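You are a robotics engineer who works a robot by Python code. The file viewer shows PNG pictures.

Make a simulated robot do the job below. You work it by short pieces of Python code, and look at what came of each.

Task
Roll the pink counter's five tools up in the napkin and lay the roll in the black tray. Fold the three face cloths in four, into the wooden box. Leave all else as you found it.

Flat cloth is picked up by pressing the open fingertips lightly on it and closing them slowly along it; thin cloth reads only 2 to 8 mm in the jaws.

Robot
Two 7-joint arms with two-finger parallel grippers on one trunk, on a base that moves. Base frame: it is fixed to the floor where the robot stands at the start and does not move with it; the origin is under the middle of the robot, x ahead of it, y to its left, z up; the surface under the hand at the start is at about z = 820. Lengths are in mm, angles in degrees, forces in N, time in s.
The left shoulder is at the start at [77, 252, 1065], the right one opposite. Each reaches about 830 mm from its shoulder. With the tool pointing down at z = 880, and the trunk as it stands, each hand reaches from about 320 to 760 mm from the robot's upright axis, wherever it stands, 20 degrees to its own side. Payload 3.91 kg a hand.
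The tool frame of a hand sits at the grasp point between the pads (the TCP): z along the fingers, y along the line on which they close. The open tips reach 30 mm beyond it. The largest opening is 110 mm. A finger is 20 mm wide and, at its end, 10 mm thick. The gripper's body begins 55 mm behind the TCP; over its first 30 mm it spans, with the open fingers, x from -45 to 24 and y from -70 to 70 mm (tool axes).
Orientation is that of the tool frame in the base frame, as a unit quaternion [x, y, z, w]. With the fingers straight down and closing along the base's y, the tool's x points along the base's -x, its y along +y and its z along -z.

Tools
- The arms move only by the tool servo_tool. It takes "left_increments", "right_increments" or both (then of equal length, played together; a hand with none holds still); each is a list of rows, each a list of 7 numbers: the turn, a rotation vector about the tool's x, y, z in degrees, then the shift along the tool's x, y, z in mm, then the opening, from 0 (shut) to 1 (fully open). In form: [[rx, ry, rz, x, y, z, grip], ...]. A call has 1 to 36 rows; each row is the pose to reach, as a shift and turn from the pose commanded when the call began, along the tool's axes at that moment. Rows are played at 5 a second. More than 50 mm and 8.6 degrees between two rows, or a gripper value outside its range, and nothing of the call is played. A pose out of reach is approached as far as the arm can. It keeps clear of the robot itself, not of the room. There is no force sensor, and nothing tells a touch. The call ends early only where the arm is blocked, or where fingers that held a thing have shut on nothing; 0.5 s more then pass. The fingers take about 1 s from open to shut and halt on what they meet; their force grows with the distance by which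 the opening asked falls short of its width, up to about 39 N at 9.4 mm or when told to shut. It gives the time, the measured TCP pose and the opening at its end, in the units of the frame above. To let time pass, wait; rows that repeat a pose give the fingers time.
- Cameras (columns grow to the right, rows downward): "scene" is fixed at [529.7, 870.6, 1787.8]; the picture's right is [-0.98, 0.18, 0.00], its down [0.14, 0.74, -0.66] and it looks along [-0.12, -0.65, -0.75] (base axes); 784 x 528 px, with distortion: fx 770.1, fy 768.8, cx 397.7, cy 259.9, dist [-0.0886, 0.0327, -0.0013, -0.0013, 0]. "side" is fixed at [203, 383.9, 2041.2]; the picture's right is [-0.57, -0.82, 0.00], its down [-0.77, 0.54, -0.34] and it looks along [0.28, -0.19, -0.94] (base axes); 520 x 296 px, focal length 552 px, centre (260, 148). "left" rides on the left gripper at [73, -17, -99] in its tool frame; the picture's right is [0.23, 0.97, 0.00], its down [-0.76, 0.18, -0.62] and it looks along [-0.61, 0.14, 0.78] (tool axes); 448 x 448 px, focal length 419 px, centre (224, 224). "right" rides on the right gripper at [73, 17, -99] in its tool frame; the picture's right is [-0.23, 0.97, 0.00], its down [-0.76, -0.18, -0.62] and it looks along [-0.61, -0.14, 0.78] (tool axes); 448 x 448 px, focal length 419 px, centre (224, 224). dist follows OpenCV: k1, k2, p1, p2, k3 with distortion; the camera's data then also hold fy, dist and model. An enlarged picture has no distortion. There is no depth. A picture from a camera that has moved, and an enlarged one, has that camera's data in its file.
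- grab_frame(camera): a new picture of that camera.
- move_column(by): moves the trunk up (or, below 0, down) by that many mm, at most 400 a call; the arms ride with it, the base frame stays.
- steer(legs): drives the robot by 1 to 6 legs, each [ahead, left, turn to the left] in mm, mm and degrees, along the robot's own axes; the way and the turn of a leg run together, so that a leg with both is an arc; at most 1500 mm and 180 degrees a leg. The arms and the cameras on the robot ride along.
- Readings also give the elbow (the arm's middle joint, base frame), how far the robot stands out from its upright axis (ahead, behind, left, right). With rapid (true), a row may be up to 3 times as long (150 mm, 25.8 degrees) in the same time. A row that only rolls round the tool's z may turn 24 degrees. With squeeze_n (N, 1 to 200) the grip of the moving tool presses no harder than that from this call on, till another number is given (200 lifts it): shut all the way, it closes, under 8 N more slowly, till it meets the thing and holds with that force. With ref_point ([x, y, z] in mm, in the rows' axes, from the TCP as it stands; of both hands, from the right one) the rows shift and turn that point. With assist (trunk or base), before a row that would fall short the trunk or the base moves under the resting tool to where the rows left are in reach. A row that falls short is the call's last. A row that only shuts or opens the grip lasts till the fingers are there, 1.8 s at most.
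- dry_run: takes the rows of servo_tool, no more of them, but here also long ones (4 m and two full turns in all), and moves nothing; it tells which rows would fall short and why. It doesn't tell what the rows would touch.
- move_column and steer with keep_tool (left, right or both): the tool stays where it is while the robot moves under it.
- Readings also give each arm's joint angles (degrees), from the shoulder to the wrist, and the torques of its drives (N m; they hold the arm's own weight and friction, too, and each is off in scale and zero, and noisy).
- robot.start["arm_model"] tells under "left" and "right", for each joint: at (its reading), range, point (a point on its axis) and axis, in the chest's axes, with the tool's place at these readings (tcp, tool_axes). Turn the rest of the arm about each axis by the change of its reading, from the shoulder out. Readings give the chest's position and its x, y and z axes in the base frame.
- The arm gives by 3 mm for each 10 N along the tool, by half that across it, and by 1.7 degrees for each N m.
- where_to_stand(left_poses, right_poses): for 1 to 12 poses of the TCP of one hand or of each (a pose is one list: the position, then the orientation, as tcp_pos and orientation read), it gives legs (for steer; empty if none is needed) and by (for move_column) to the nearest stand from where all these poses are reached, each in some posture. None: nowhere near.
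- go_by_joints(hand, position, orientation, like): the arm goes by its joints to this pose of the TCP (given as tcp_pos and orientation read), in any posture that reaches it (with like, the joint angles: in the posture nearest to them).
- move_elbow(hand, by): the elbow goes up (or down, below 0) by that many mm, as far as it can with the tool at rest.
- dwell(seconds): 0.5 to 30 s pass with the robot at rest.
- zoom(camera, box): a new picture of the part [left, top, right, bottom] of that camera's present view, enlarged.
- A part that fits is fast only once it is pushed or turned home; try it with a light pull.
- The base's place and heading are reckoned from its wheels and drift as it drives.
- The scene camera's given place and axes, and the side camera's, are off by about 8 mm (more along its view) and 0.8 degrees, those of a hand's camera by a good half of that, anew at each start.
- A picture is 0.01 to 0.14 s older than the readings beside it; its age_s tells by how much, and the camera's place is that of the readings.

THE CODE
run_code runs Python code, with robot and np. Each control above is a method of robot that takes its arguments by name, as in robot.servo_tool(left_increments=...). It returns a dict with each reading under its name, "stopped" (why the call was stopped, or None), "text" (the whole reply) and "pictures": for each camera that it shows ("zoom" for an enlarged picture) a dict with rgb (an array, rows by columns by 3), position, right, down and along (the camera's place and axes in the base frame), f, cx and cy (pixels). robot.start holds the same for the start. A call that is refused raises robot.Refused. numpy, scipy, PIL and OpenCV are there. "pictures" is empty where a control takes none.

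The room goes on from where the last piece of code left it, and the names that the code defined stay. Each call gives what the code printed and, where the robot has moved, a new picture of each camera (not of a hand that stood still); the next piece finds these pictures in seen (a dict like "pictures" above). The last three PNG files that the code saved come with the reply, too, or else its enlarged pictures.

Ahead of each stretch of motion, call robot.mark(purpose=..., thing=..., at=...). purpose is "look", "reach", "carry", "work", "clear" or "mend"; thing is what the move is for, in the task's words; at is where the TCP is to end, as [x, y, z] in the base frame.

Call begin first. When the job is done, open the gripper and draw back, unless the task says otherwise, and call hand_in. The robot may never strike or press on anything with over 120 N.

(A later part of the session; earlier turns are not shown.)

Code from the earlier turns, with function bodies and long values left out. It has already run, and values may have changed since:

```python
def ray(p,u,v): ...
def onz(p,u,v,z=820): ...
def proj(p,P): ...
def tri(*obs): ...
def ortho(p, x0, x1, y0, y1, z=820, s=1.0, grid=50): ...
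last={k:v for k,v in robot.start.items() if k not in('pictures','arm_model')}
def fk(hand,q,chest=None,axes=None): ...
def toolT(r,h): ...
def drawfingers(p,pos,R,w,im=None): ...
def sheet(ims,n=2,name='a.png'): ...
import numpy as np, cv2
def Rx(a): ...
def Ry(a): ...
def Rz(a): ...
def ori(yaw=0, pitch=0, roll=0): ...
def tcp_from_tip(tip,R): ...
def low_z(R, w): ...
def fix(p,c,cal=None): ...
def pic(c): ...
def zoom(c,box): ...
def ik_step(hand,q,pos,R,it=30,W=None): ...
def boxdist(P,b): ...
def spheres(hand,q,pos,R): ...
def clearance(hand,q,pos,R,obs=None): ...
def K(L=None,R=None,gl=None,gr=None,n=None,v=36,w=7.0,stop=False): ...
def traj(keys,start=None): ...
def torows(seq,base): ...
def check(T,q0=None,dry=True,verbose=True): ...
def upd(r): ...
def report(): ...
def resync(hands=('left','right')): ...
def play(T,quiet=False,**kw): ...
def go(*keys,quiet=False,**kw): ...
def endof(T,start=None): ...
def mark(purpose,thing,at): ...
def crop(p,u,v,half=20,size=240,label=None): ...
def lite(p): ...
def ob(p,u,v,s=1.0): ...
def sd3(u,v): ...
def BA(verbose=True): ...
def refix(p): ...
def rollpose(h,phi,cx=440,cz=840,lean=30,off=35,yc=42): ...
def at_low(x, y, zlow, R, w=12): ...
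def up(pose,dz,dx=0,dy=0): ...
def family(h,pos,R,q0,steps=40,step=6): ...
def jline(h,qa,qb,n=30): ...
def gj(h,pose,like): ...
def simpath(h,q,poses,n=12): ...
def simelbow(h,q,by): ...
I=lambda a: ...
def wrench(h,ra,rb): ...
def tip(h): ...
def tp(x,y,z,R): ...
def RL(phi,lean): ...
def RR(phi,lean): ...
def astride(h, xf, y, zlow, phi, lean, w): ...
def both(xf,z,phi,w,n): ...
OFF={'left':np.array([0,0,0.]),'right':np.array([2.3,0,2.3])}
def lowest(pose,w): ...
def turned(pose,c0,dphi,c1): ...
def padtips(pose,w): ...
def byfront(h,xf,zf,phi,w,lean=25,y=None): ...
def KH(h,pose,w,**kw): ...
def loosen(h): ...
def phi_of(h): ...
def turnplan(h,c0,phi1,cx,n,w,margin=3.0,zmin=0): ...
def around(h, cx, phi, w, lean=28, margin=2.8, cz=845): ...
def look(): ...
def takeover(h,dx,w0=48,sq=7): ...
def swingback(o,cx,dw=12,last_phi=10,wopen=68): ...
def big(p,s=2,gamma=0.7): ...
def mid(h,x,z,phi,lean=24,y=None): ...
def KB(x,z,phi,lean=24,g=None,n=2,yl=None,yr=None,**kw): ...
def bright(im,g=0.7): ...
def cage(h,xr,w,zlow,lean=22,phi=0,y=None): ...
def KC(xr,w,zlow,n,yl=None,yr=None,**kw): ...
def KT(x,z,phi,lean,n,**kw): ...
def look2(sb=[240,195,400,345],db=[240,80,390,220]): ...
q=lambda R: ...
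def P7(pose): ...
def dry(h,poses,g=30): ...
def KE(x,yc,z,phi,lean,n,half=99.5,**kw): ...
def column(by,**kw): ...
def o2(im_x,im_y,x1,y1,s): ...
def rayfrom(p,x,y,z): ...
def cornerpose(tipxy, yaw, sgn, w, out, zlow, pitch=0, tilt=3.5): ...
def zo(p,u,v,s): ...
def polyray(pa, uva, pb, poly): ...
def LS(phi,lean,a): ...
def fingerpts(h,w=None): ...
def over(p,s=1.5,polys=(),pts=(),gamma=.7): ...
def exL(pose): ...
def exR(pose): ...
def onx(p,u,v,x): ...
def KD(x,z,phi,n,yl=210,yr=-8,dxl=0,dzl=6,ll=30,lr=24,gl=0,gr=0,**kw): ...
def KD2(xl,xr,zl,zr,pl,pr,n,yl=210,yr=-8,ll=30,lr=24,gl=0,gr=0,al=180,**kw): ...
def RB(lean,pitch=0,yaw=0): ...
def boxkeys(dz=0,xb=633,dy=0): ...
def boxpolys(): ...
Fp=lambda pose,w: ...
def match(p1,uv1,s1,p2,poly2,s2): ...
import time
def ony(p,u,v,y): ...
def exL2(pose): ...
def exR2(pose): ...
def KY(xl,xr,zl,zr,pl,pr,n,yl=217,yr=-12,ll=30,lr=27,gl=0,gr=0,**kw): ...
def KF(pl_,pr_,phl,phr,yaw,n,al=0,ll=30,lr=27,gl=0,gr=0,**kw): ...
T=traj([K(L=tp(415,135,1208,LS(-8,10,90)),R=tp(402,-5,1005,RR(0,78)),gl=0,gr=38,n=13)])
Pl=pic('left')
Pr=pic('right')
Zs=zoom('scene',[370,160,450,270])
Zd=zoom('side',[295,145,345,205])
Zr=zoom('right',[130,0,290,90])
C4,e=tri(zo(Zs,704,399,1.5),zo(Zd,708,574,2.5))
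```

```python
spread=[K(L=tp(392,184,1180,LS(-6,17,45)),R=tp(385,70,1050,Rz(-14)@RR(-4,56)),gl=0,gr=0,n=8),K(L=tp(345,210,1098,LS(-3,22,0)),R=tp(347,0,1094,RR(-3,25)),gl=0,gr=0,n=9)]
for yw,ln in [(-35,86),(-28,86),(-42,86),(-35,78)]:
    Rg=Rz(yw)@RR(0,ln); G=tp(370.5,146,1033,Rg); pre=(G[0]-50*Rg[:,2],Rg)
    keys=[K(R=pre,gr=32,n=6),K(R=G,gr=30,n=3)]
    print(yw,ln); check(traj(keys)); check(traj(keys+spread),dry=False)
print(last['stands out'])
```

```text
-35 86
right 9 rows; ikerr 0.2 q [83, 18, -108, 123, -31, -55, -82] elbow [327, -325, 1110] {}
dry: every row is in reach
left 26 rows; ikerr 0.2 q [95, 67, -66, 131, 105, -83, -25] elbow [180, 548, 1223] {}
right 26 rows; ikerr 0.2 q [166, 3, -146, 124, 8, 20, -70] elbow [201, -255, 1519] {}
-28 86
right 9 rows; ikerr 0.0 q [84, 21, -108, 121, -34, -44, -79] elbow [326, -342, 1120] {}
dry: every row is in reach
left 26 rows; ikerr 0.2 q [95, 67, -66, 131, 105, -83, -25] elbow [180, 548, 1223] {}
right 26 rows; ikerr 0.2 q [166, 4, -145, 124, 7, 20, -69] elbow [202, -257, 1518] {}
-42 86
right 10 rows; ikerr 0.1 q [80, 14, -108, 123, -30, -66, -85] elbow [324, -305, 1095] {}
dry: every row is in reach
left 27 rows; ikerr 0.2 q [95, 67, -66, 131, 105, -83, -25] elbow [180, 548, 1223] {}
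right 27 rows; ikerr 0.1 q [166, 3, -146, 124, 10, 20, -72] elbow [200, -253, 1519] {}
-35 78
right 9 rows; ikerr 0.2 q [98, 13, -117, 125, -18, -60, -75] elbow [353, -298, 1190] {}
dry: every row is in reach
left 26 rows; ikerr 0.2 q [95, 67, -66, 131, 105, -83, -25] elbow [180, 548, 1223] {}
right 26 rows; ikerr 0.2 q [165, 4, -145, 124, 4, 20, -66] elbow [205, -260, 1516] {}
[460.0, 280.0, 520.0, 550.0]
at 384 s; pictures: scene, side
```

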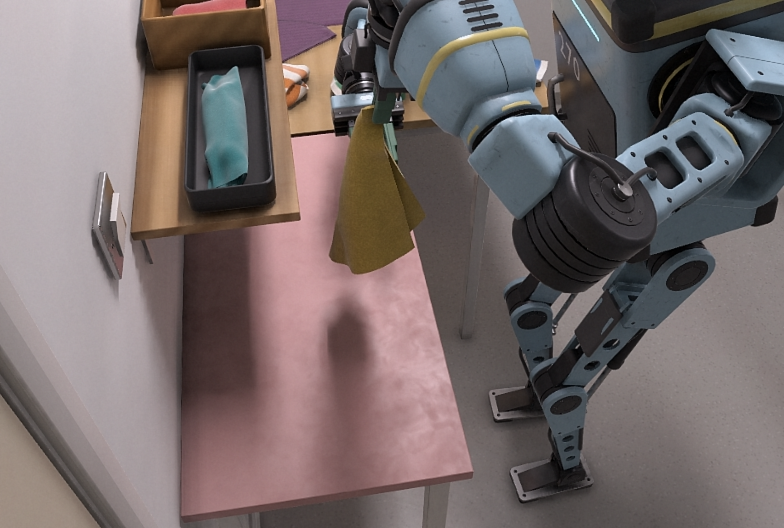

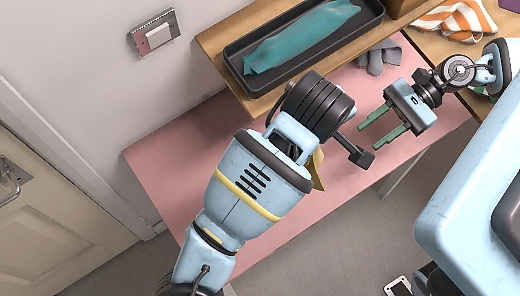

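```python
T=traj([K(L=tp(440,132,1200,LS(-8,10,125)),R=tp(392,25,1022,Rz(-4)@RR(0,84)),gl=0,gr=36,n=7)]); check(T)
mark('mend','yellow face cloth, second corner again',T['right'][-1][0]); play(T)
time.sleep(2.8)
Zs=zoom('scene',[340,150,450,280]); Zd=zoom('side',[290,125,370,195]); Pl=pic('left'); Pr=pic('right')
big(Zs,1.5).save('a.png'); big(Zd,2.5).save('b.png'); big(Pr,2).save('c.png')
```

```text
left 7 rows; ikerr 0.1 q [120, 39, -78, 106, 104, -95, 105] elbow [291, 438, 1317] {}
right 7 rows; ikerr 0.1 q [63, 44, -75, 113, -44, 21, -79] elbow [227, -462, 1071] {}
dry: every row is in reach
left tcp [ 434.7  136.3 1229.5] err [-1.2 -0.9  0.2] rot [ 0.3 -0.2  0.2] w 2.7 q [120, 39, -78, 107, 104, -95, 106] elb [291, 437, 1318]
right tcp [ 390.4   -5.2 1023. ] err [ 0.5 -0.4 -2.1] rot [-0.1 -0.2  0.2] w 36.0 q [62, 44, -74, 113, -44, 21, -79] elb [227, -462, 1070]
t 385.7 chest [5.8, -0.1, 1239.4] stopped None
at 387 s; pictures: scene, right, left, side, a.png, b.png, c.png
```

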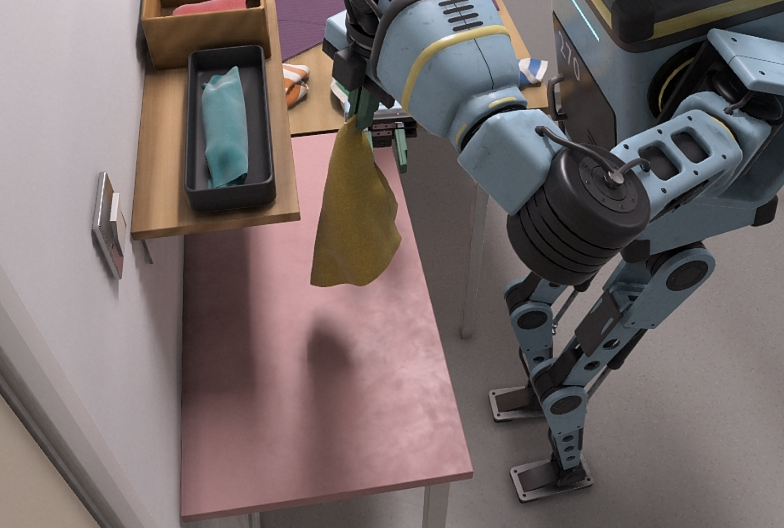

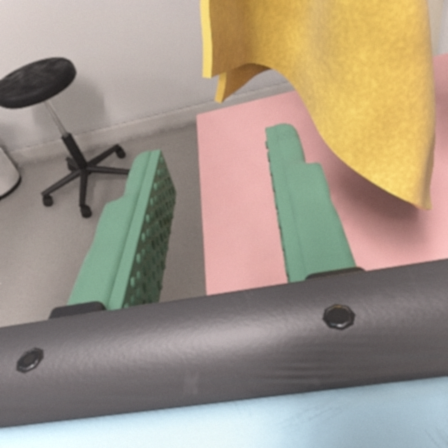

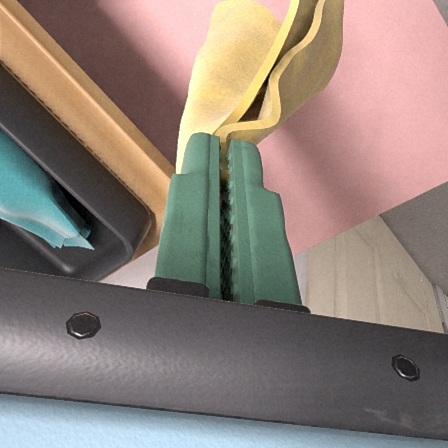

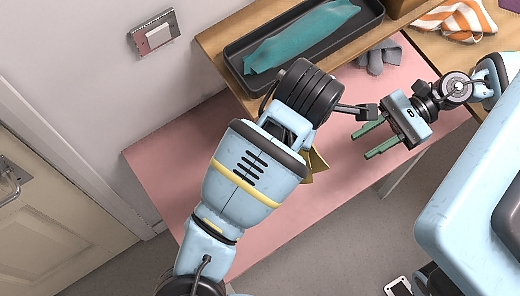

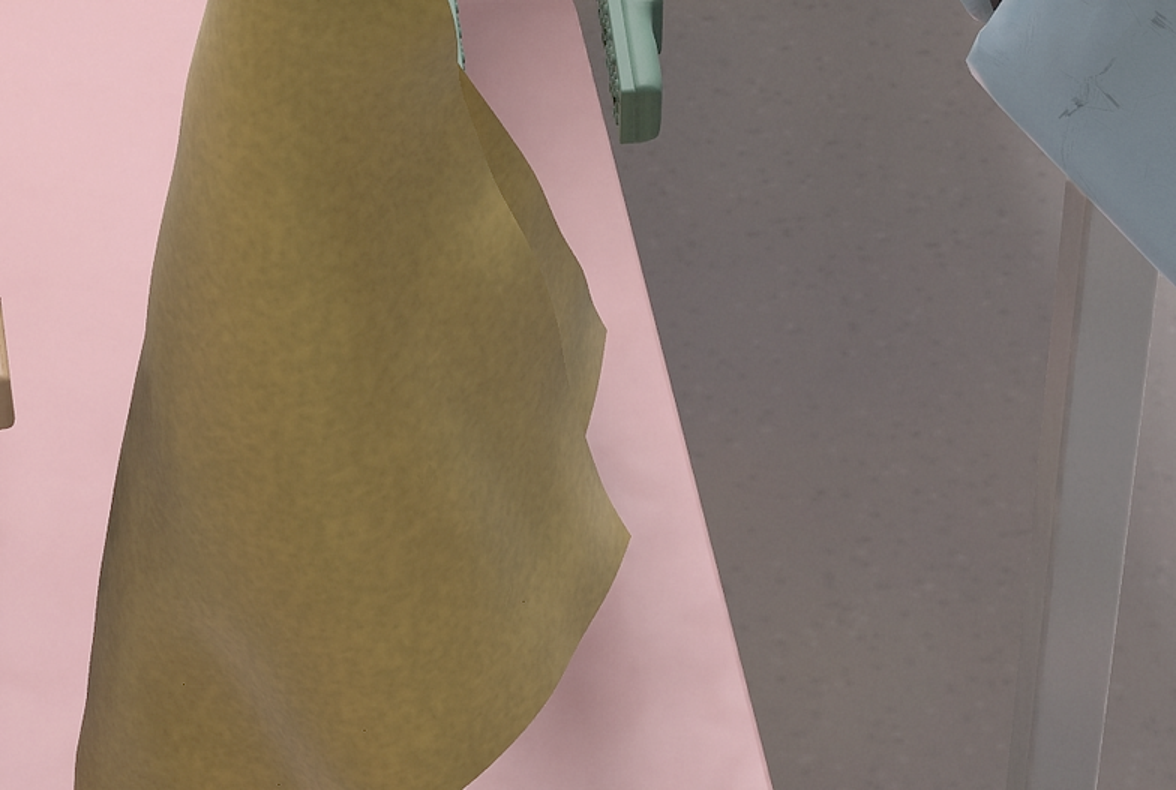

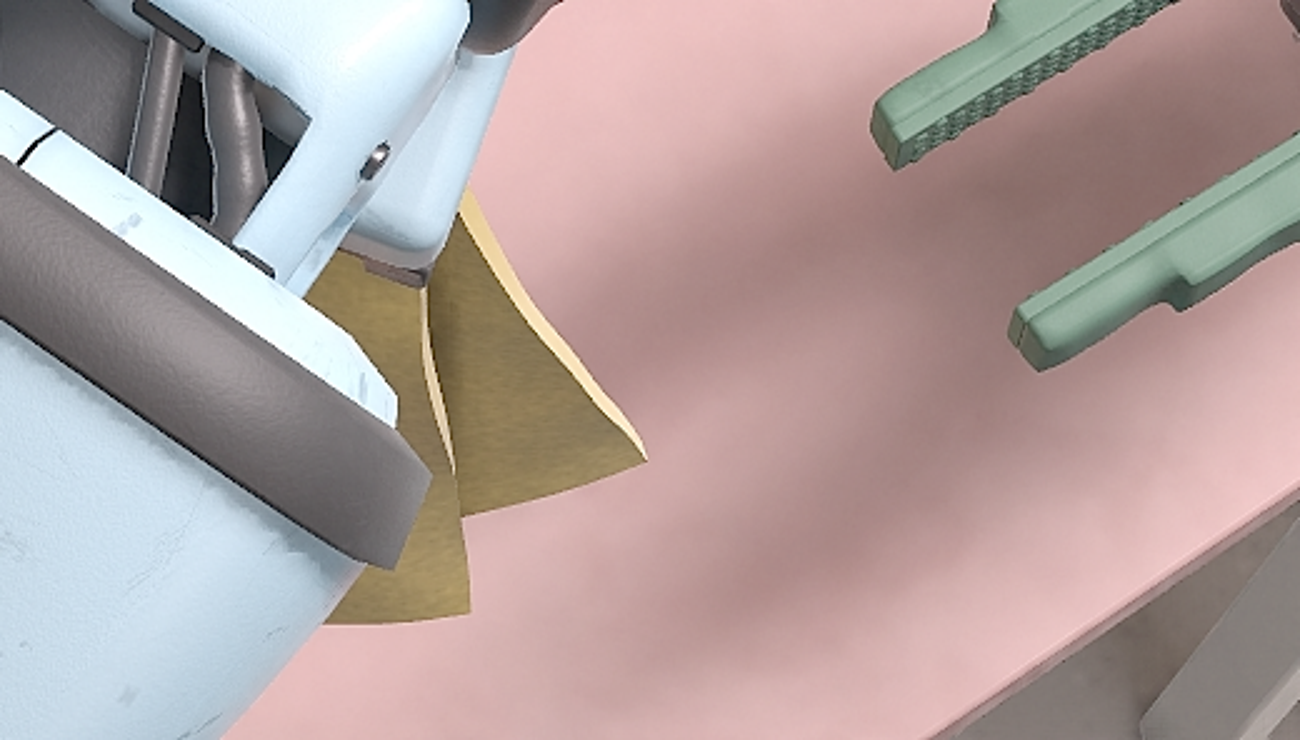

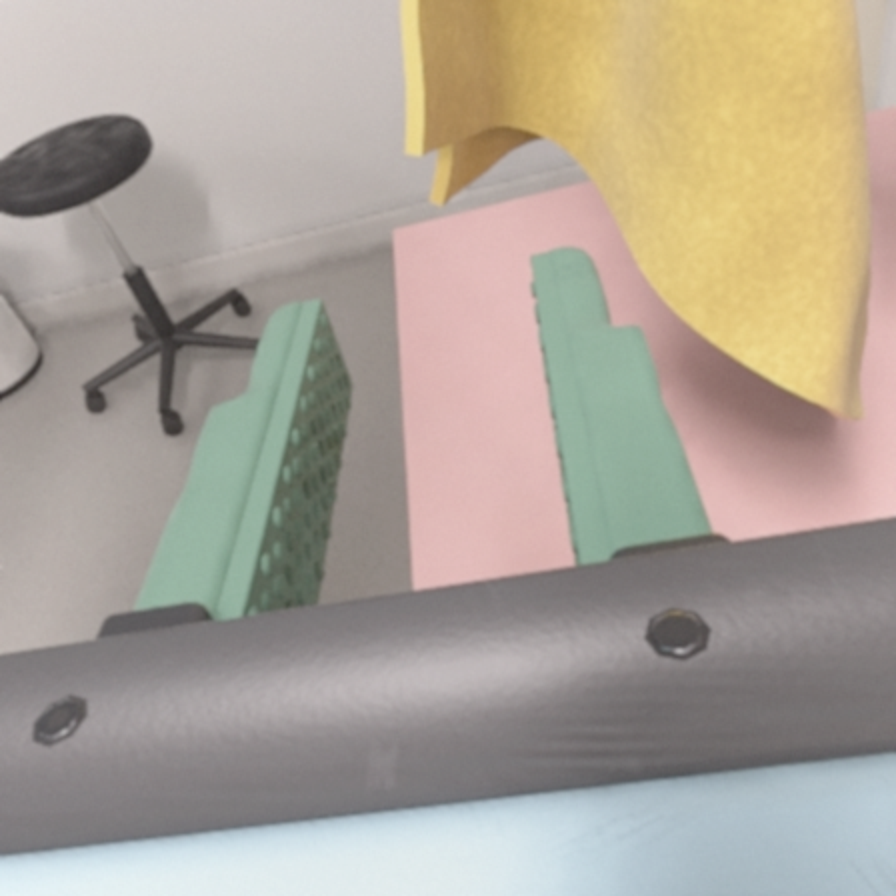

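```python
C4,e=tri(zo(Zs,607,330,1.5),zo(Zd,647,459,2.5),zo(Pr,414,155,2)); print(C4,e)
print(tri(zo(Zs,607,330,1.5),zo(Zd,647,459,2.5)),'c2',tri(zo(Zs,631,536,1.5),zo(Zd,470,613,2.5),zo(Pr,437,204,2)))
for uv in [(590,481),(530,500),(470,515)]: print('lower',match(Zd,uv,2.5,Pr,[(414,155),(450,143),(490,130),(520,128),(545,138)],2))
for uv in [(610,410),(540,325),(470,200)]: print('upper',match(Zd,uv,2.5,Zs,[(607,330),(585,275),(535,175),(463,68)],1.5))
Rg=Rz(-6)@RR(0,86); G=tp(C4[0]+6,C4[1]+20,C4[2]+8,Rg); pre=(G[0]-35*Rg[:,2]-[3,0,0],Rg)
keys=[K(R=pre,gr=30,n=2),K(R=G,gr=28,n=2)]
spread=[K(L=tp(412,184,1180,LS(-6,17,62)),R=tp(398,55,1045,RR(-4,56)),gl=0,gr=0,n=8),K(L=tp(345,208,1098,LS(-3,22,0)),R=tp(347,-4,1094,RR(-3,25)),gl=0,gr=0,n=9)]
check(traj(keys)); check(traj(keys+spread),dry=False)
```

```text
[ 388.7   98.4 1018.8] [0.7, 2.5, 2.9]
(array([ 387.4,   96.5, 1015.7]), [0.5, 0.5]) c2 (array([389.3, 134.5, 985.9]), [0.6, 2.8, 3.4])
lower (array([ 390.3,  107.9, 1015. ]), 1.6)
lower (array([ 393.4,  118. , 1010.8]), 0.2)
lower (array([ 398.1,  127.9, 1006.7]), 0.2)
upper (array([ 393.8,  103.5, 1039.6]), 0.2)
upper (array([ 405.6,  115.6, 1079.9]), 0.2)
upper (array([ 421.7,  123.7, 1121.1]), 0.2)
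right 4 rows; ikerr 0.0 q [70, 30, -84, 108, -49, 7, -73] elbow [278, -393, 1068] {}
dry: every row is in reach
left 24 rows; ikerr 0.2 q [96, 67, -67, 131, 105, -82, -25] elbow [181, 547, 1225] {}
right 24 rows; ikerr 0.1 q [158, 14, -136, 124, -35, 23, -32] elbow [235, -315, 1487] {}
at 387 s; pictures: scene, side
```

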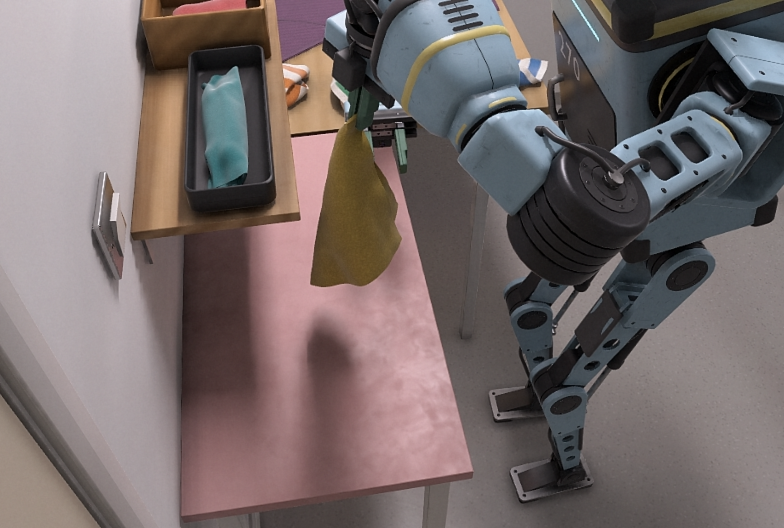

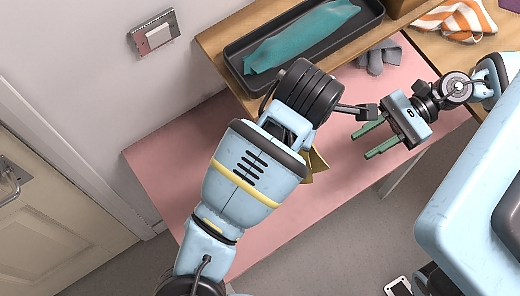

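```python
for yw,ln in [(0,84),(0,80),(4,82),(0,76),(6,86)]:
  for m in [(398,55,1045,-4,56),(405,50,1025,-4,52)]:
    Rg=Rz(yw)@RR(0,ln); G=tp(C4[0]+5,C4[1]+19,C4[2]+7,Rg); pre=(G[0]-35*Rg[:,2]-[3,0,0],Rg)
    keys=[K(R=pre,gr=30,n=2),K(R=G,gr=28,n=2)]
    spread=[K(L=tp(412,184,1175,LS(-6,17,62)),R=tp(*m[:3],RR(*m[3:])),gl=0,gr=0,n=8),K(L=tp(345,208,1098,LS(-3,22,0)),R=tp(347,-4,1094,RR(-3,25)),gl=0,gr=0,n=9)]
    print(yw,ln,end=' '); check({'right':traj(keys+spread)['right']},dry=False)
```

```text
0 84 right 24 rows; ikerr 0.1 q [154, 17, -133, 124, -44, 26, -24] elbow [245, -330, 1473] {}
0 84 right 24 rows; ikerr 0.1 q [154, 18, -133, 124, -45, 26, -23] elbow [246, -332, 1472] {'shelf': (54, 'body', 14)}
0 80 right 24 rows; ikerr 0.2 q [154, 18, -133, 124, -45, 27, -23] elbow [247, -332, 1472] {}
0 80 right 24 rows; ikerr 0.1 q [154, 18, -132, 124, -46, 27, -22] elbow [247, -333, 1471] {'shelf': (54, 'body', 14)}
4 82 right 24 rows; ikerr 0.2 q [152, 19, -130, 124, -50, 29, -19] elbow [253, -341, 1462] {'shelf': (56, 'body', 7)}
4 82 right 24 rows; ikerr 0.1 q [152, 20, -130, 124, -51, 29, -18] elbow [254, -343, 1460] {'shelf': (53, 'body', 8)}
0 76 right 24 rows; ikerr 0.1 q [154, 18, -132, 124, -46, 27, -22] elbow [248, -334, 1470] {}
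0 76 right 24 rows; ikerr 0.1 q [154, 18, -132, 124, -46, 27, -22] elbow [248, -334, 1469] {'shelf': (54, 'body', 14)}
6 86 right 24 rows; ikerr 0.2 q [151, 20, -129, 124, -52, 30, -17] elbow [256, -346, 1457] {'shelf': (54, 'body', 7)}
6 86 right 24 rows; ikerr 0.2 q [150, 21, -128, 124, -54, 31, -16] elbow [258, -349, 1454] {'shelf': (52, 'body', 8)}
at 387 s; pictures: none, as the robot has not moved
```

```python
Rg=RR(0,84); G=tp(394,119,1025,Rg); pre=(G[0]-35*Rg[:,2]-[2,0,0],Rg)
mark('mend','yellow face cloth, second corner again',G[0])
play(traj([K(R=pre,gr=30,n=2),K(R=G,gr=28,n=2)]),quiet=True)
Pr=pic('right'); Zs=zoom('scene',[340,150,450,280]); Zd=zoom('side',[290,125,370,195])
big(Zs,1.5).save('a.png'); big(Zd,2.5).save('b.png'); big(Pr,2).save('c.png'); report()
```

```text
left tcp [ 435.   136.6 1229.2] err [-0.9 -0.6 -0.1] rot [ 0.2 -0.3  0.2] w 2.7 q [120, 39, -78, 107, 104, -95, 105] elb [291, 437, 1318]
right tcp [ 394.2   89.  1025.5] err [ 0.2 -0.2 -2.6] rot [-0.1 -0.2 -0.2] w 29.2 q [70, 29, -82, 104, -47, 17, -75] elb [282, -387, 1069]
t 388.6 chest [5.7, 0.1, 1239.7] stopped None
at 389 s; pictures: scene, right, side, a.png, b.png, c.png
```

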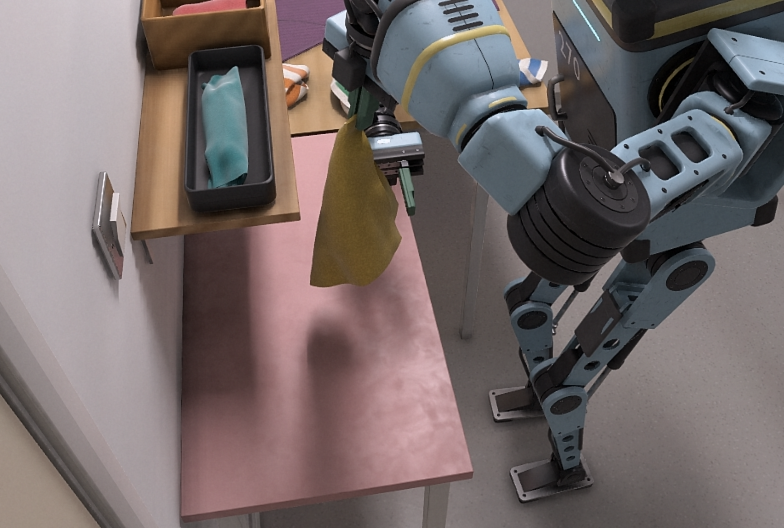

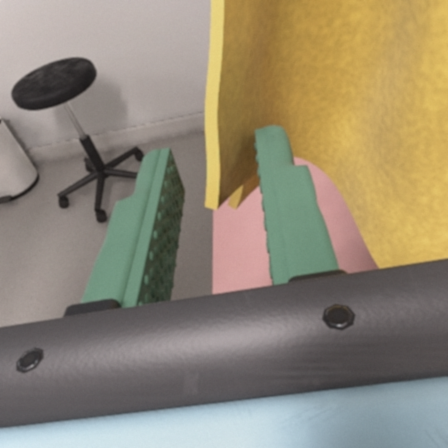

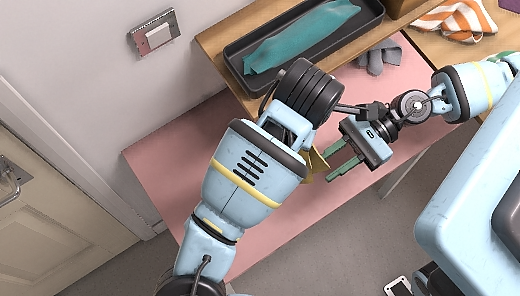

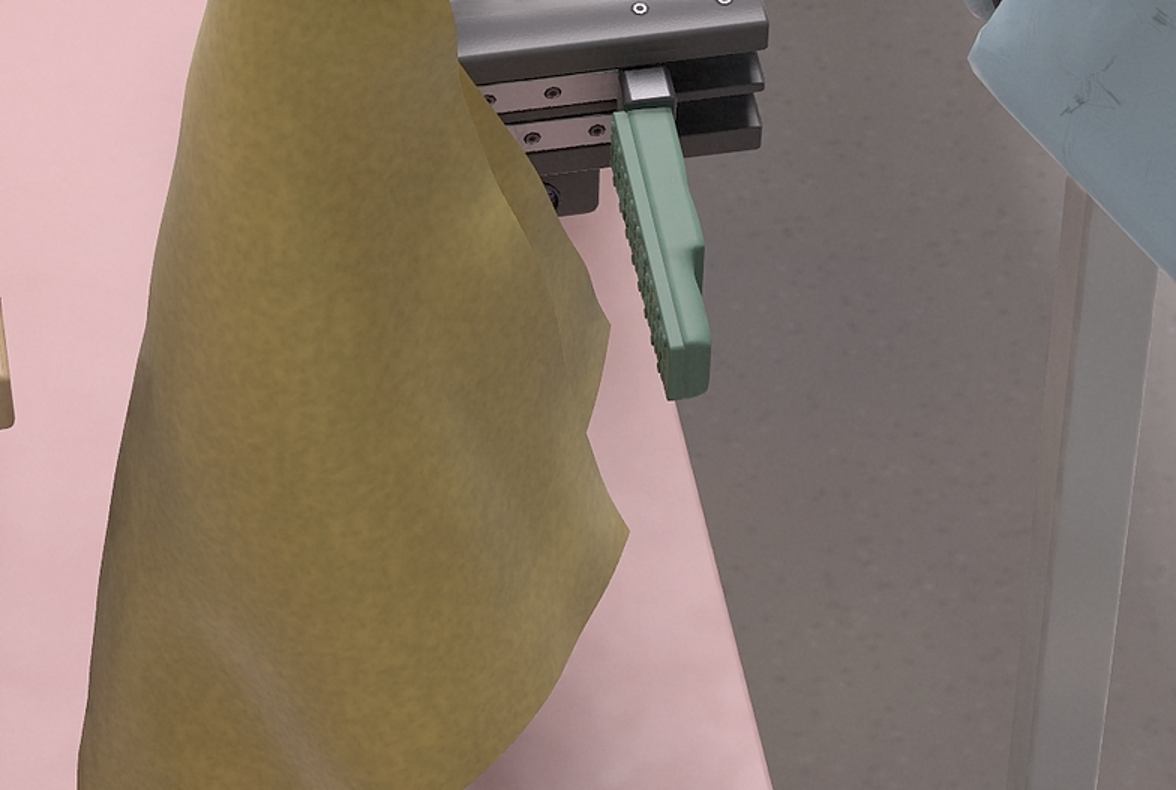

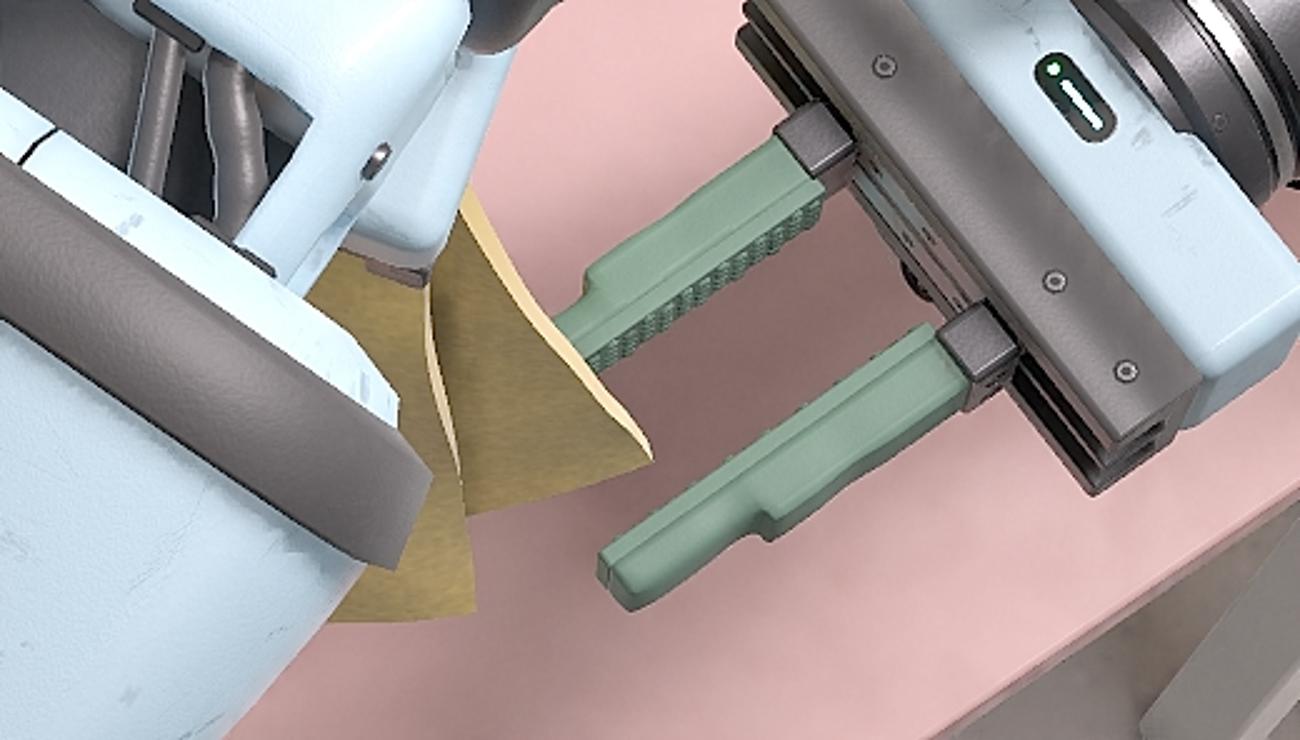

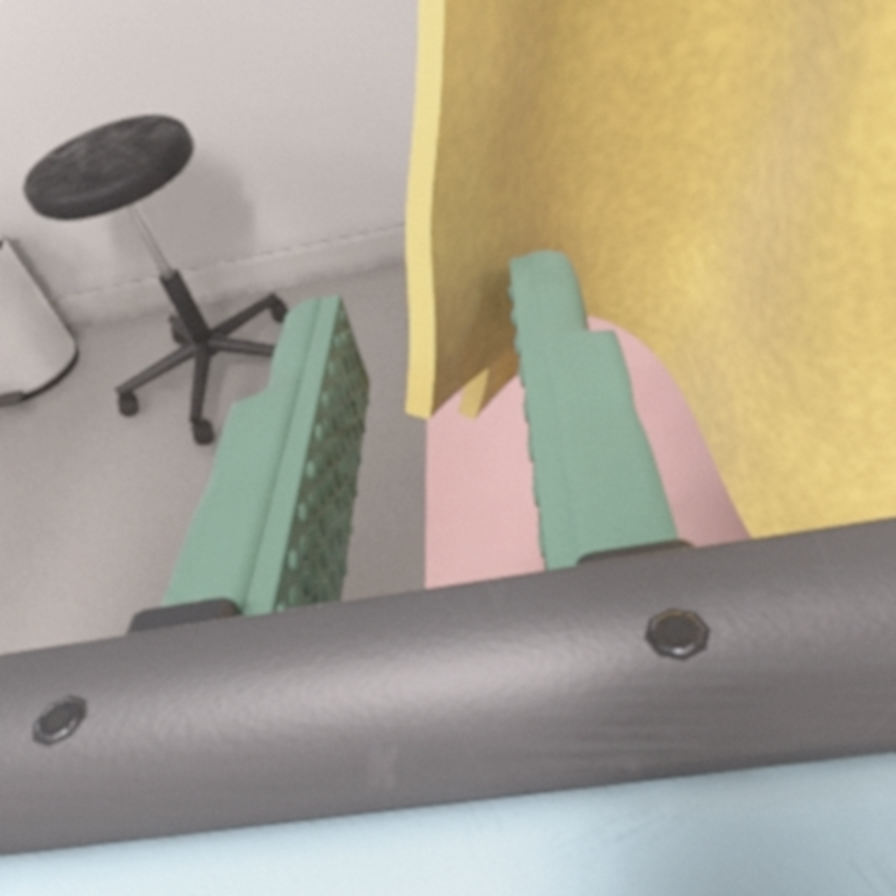

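```python
G=tp(393,122,1025,Rg)
play(traj([K(R=G,gr=0,n=4),K(R=G,gr=0,n=1)]),squeeze_n=30)
assert 1.5<last['right_gripper_width']<4
mark('mend','yellow face cloth, spread again',tp(347,-4,1094,RR(-3,20))[0])
r=robot.move_elbow(hand='right',by=-70); upd(r); report()
spread=[K(L=tp(412,184,1180,LS(-6,11,62)),R=tp(398,55,1045,RR(-4,53)),gl=0,gr=0,n=8),K(L=tp(345,208,1092,LS(-3,12,0)),R=tp(347,-4,1094,RR(-3,21)),gl=0,gr=0,n=9)]
T=traj(spread)
exl=lambda a:a[0]+a[1]@np.array([-10,0,13.]); exr=lambda a:a[0]+a[1]@np.array([10,0,14.])-OFF['right']
print([round(np.linalg.norm(exl(a)-exr(b))) for a,b in zip(T['left'],T['right'])]); check(T)
```

```text
left tcp [ 434.9  136.7 1229.3] err [-1.  -0.5  0. ] rot [ 0.2 -0.3  0.2] w 2.7 q [120, 39, -78, 107, 104, -95, 106] elb [291, 437, 1318]
right tcp [ 393.9   91.9 1025.9] err [ 0.9 -0.3 -2.2] rot [-0.1 -0.3 -0. ] w 2.7 q [70, 28, -82, 104, -47, 16, -75] elb [283, -384, 1069]
t 390.7 chest [5.7, 0.1, 1239.7] stopped None
left tcp [ 434.8  136.8 1229.5] err [-1.1 -0.4  0.2] rot [ 0.3 -0.2  0.2] w 2.7 q [120, 39, -78, 107, 104, -95, 106] elb [291, 437, 1318]
right tcp [ 393.3   91.6 1026. ] err [ 0.3 -0.6 -2.1] rot [-0.1 -0.2 -0.2] w 2.7 q [53, 23, -61, 104, -78, 32, -55] elb [237, -360, 1000]
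t 392.1 chest [5.9, 0.2, 1239.4] stopped None
[192, 190, 190, 189, 190, 191, 192, 194, 194, 193, 191, 188, 187, 187, 190, 194, 199, 202]
left 18 rows; ikerr 0.1 q [100, 61, -71, 132, 101, -90, -18] elbow [213, 528, 1234] {}
right 18 rows; ikerr 0.1 q [99, 28, -73, 123, -90, 84, 4] elbow [333, -381, 1220] {'shelf': (59, 'body', 8)}
dry: every row is in reach
at 392 s; pictures: scene, right, side
```

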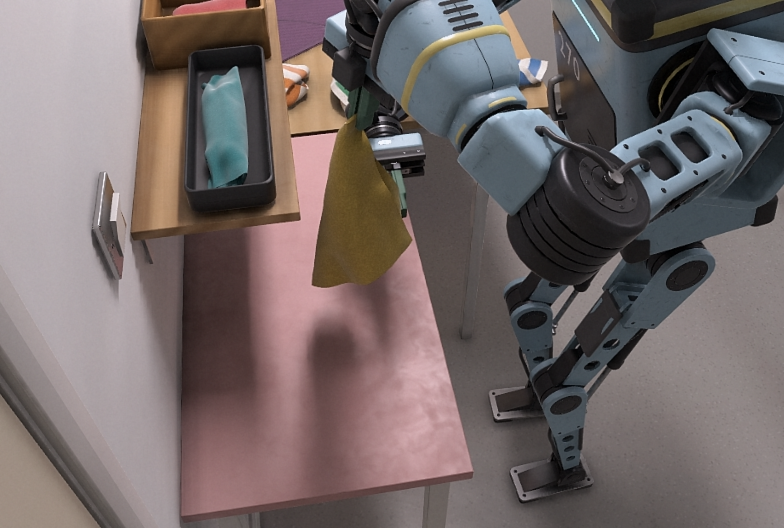

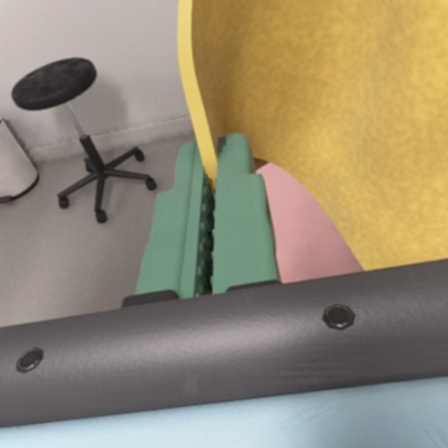

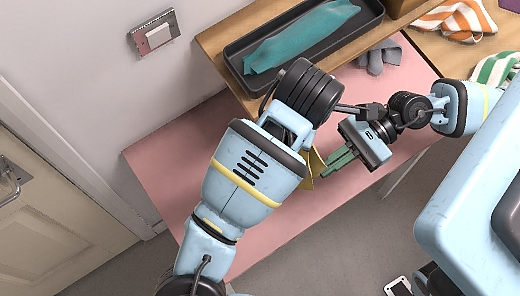

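```python
spread[0]=K(L=tp(412,182,1176,LS(-6,11,62)),R=tp(398,56,1047,RR(-4,53)),gl=0,gr=0,n=8)
T=traj(spread); play(T)
Zs=zoom('scene',[300,90,530,350]);Zd=zoom('side',[260,100,420,240]);Pr=pic('right');Pl=pic('left')
big(Zs,1.5).save('a.png');big(Zd,2).save('b.png');sheet([big(Pl,1.4),big(Pr,1.4)],2,'c.png')
```

```text
left tcp [ 342.9  213.7 1121.2] err [-0.6 -0.5 -0.1] rot [-0.1  0.   0.5] w 2.7 q [99, 60, -70, 132, 100, -91, -18] elb [213, 528, 1232]
right tcp [ 346.1  -14.9 1120.1] err [ 0.6 -0.1 -1.9] rot [-0.3  0.   0. ] w 2.7 q [98, 27, -72, 123, -91, 85, 4] elb [333, -379, 1215]
t 396.4 chest [5.2, 0.1, 1240.2] stopped None
at 397 s; pictures: scene, right, left, side, a.png, b.png, c.png
```

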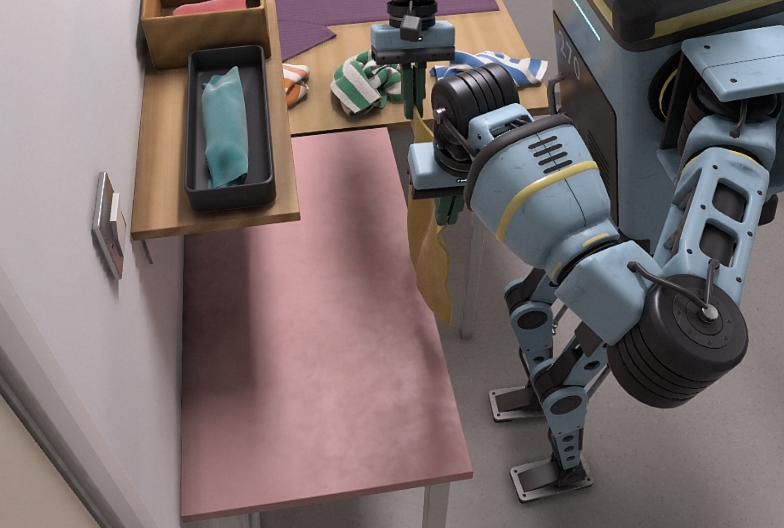

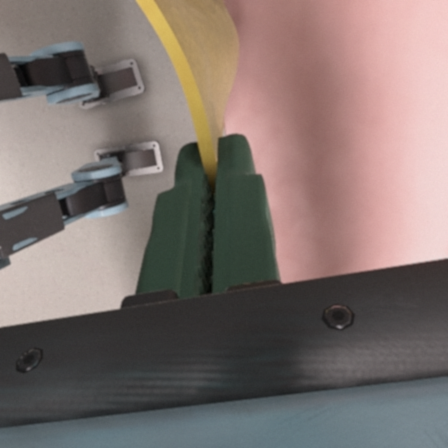

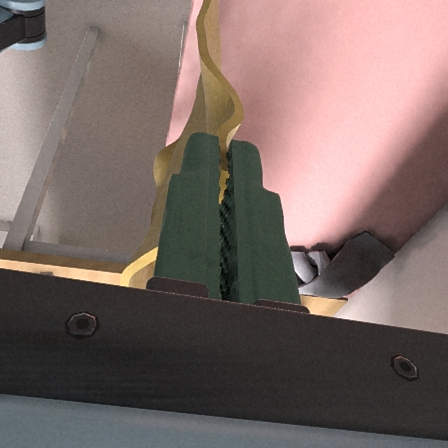

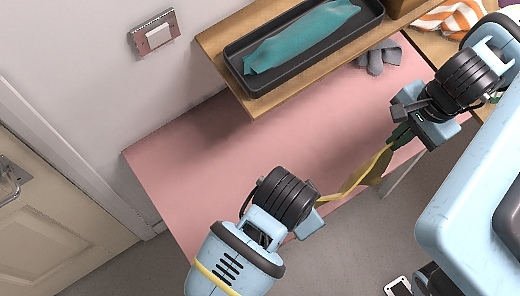

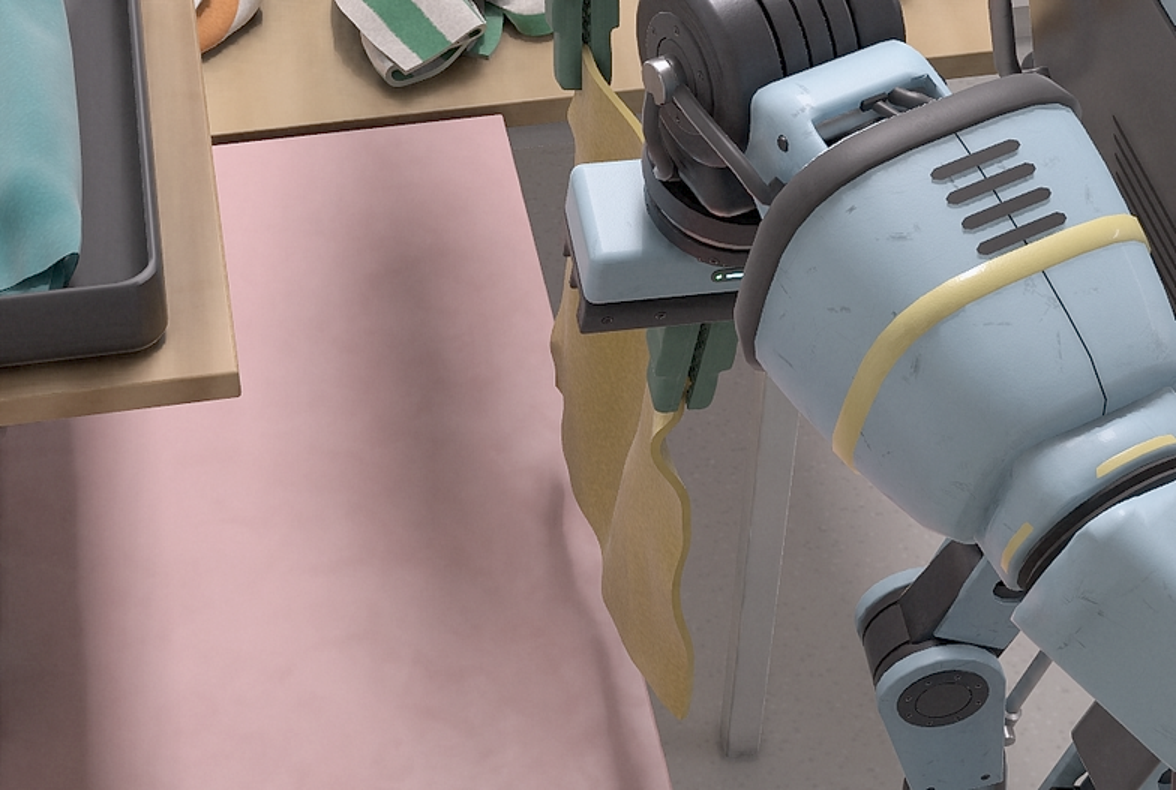

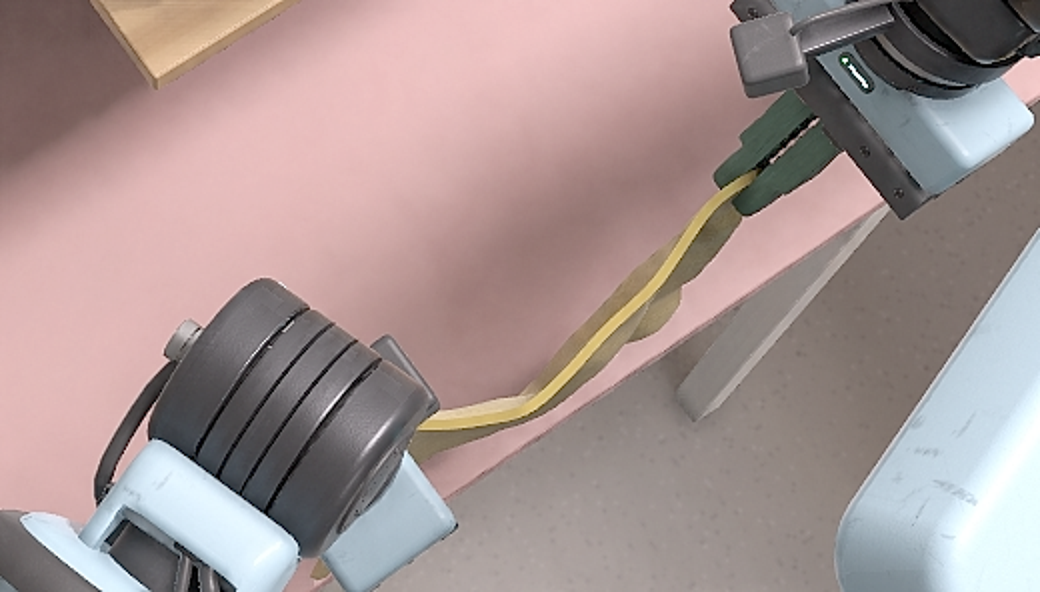

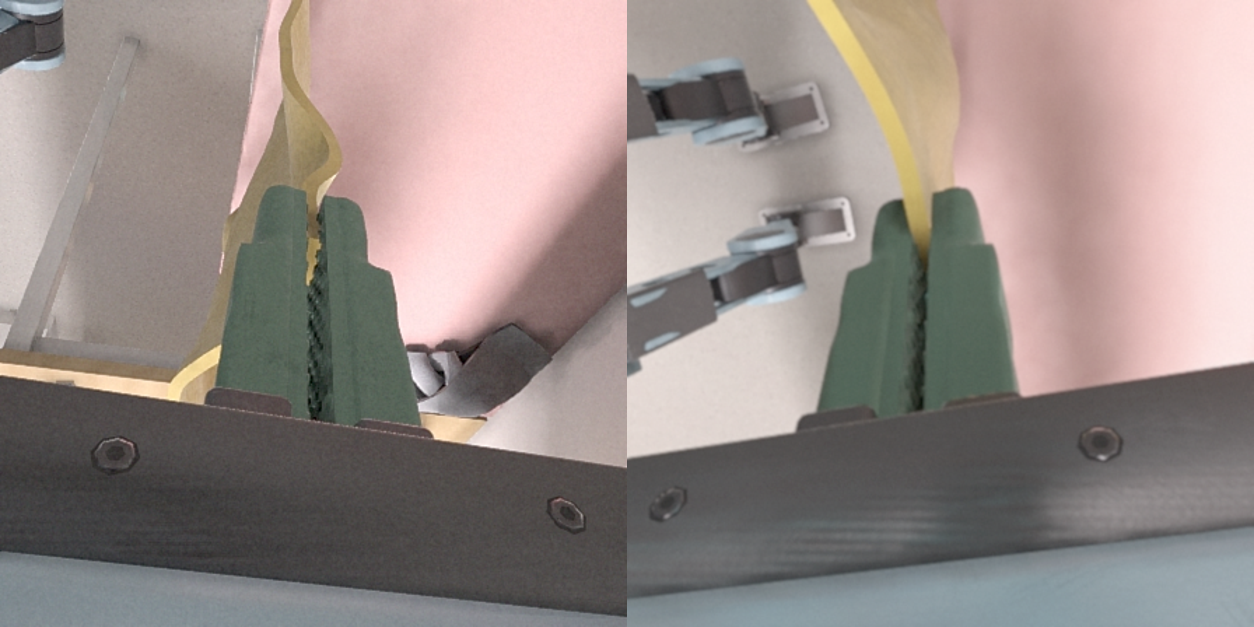

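```python
def KY(xl,xr,zl,zr,pl,pr,n,yl=210.5,yr=-6.5,ll=12,lr=21,gl=0,gr=0,**kw): return KD2(xl,xr,zl,zr,pl,pr,n,yl=yl,yr=yr,ll=ll,lr=lr,gl=gl,gr=gr,al=0,**kw)
keys=[KY(318,315,1076,1076,-1,-1,3),KY(308,304,1030,1030,0,0,3),KY(345,343,1014,1014,-7,-7,3),KY(434,434,998,998,-24,-24,5),KY(505,505,922,922,-36,-35,6)]
keys2=[KY(476,474,922,922,-35,-31,3),KY(432,430,902,902,-35,-27,4),KY(398,396,868,868,-35,-24,3,lr=23),KY(382,380,837,837,-35,-23,3,lr=24)]
T=traj(keys); check(T); check(traj(keys+keys2))
```

```text
left 20 rows; ikerr 0.2 q [76, 56, -83, 118, 40, -57, -21] elbow [213, 512, 1143] {'shelf': (44, 'body', 16)}
right 20 rows; ikerr 0.2 q [82, 28, -90, 108, -144, 60, -6] elbow [311, -382, 1124] {'shelf': (33, 'body', 16)}
dry: every row is in reach
left 33 rows; ikerr 0.2 q [59, 62, -90, 131, 13, -57, -5] elbow [157, 532, 1109] {'shelf': (43, 'body', 16)}
right 33 rows; ikerr 0.2 q [71, 31, -95, 118, -149, 60, 2] elbow [276, -400, 1072] {'shelf': (32, 'body', 16)}
dry: every row is in reach
at 399 s; pictures: scene, side
```

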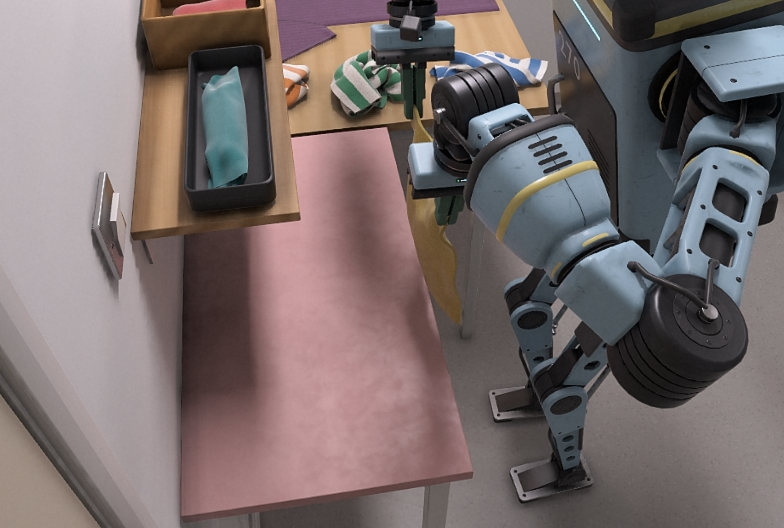

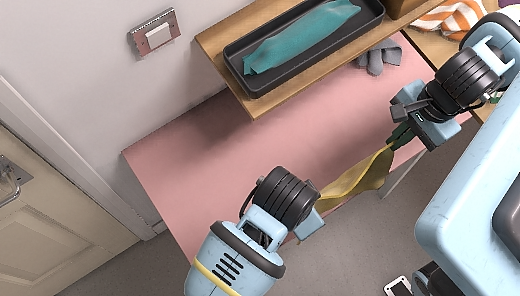

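```python
keys=[KY(318,315,1074,1074,-1,-1,3),KY(306,302,1022,1022,0,0,4),KY(345,343,1008,1008,-7,-7,3),KY(434,434,996,996,-24,-24,5),KY(505,505,922,922,-36,-35,6)]
T=traj(keys)
mark('work','yellow face cloth, first fold',T['left'][-1][0])
play(T)
Zs=zoom('scene',[260,190,480,380]);Zd=zoom('side',[225,75,400,240]);Pr=pic('right');Pl=pic('left')
big(Zs,1.5).save('a.png');ortho(Zd,320,560,-80,280,824,3).save('b.png');sheet([big(Pl,1.4),big(Pr,1.4)],2,'c.png')
```

```text
left tcp [486.3 216.4 945.8] err [-1.5 -0.3  0.1] rot [ 0.1  0.  -0.1] w 2.7 q [77, 56, -84, 119, 40, -57, -20] elb [214, 513, 1146]
right tcp [491.8 -17.9 945.5] err [ 0.6 -0.6 -1.7] rot [-0.  -0.2 -0.1] w 2.7 q [82, 28, -90, 108, -144, 60, -6] elb [311, -382, 1123]
t 403.2 chest [5.5, 0.1, 1239.8] stopped None
at 403 s; pictures: scene, right, left, side, a.png, b.png, c.png
```

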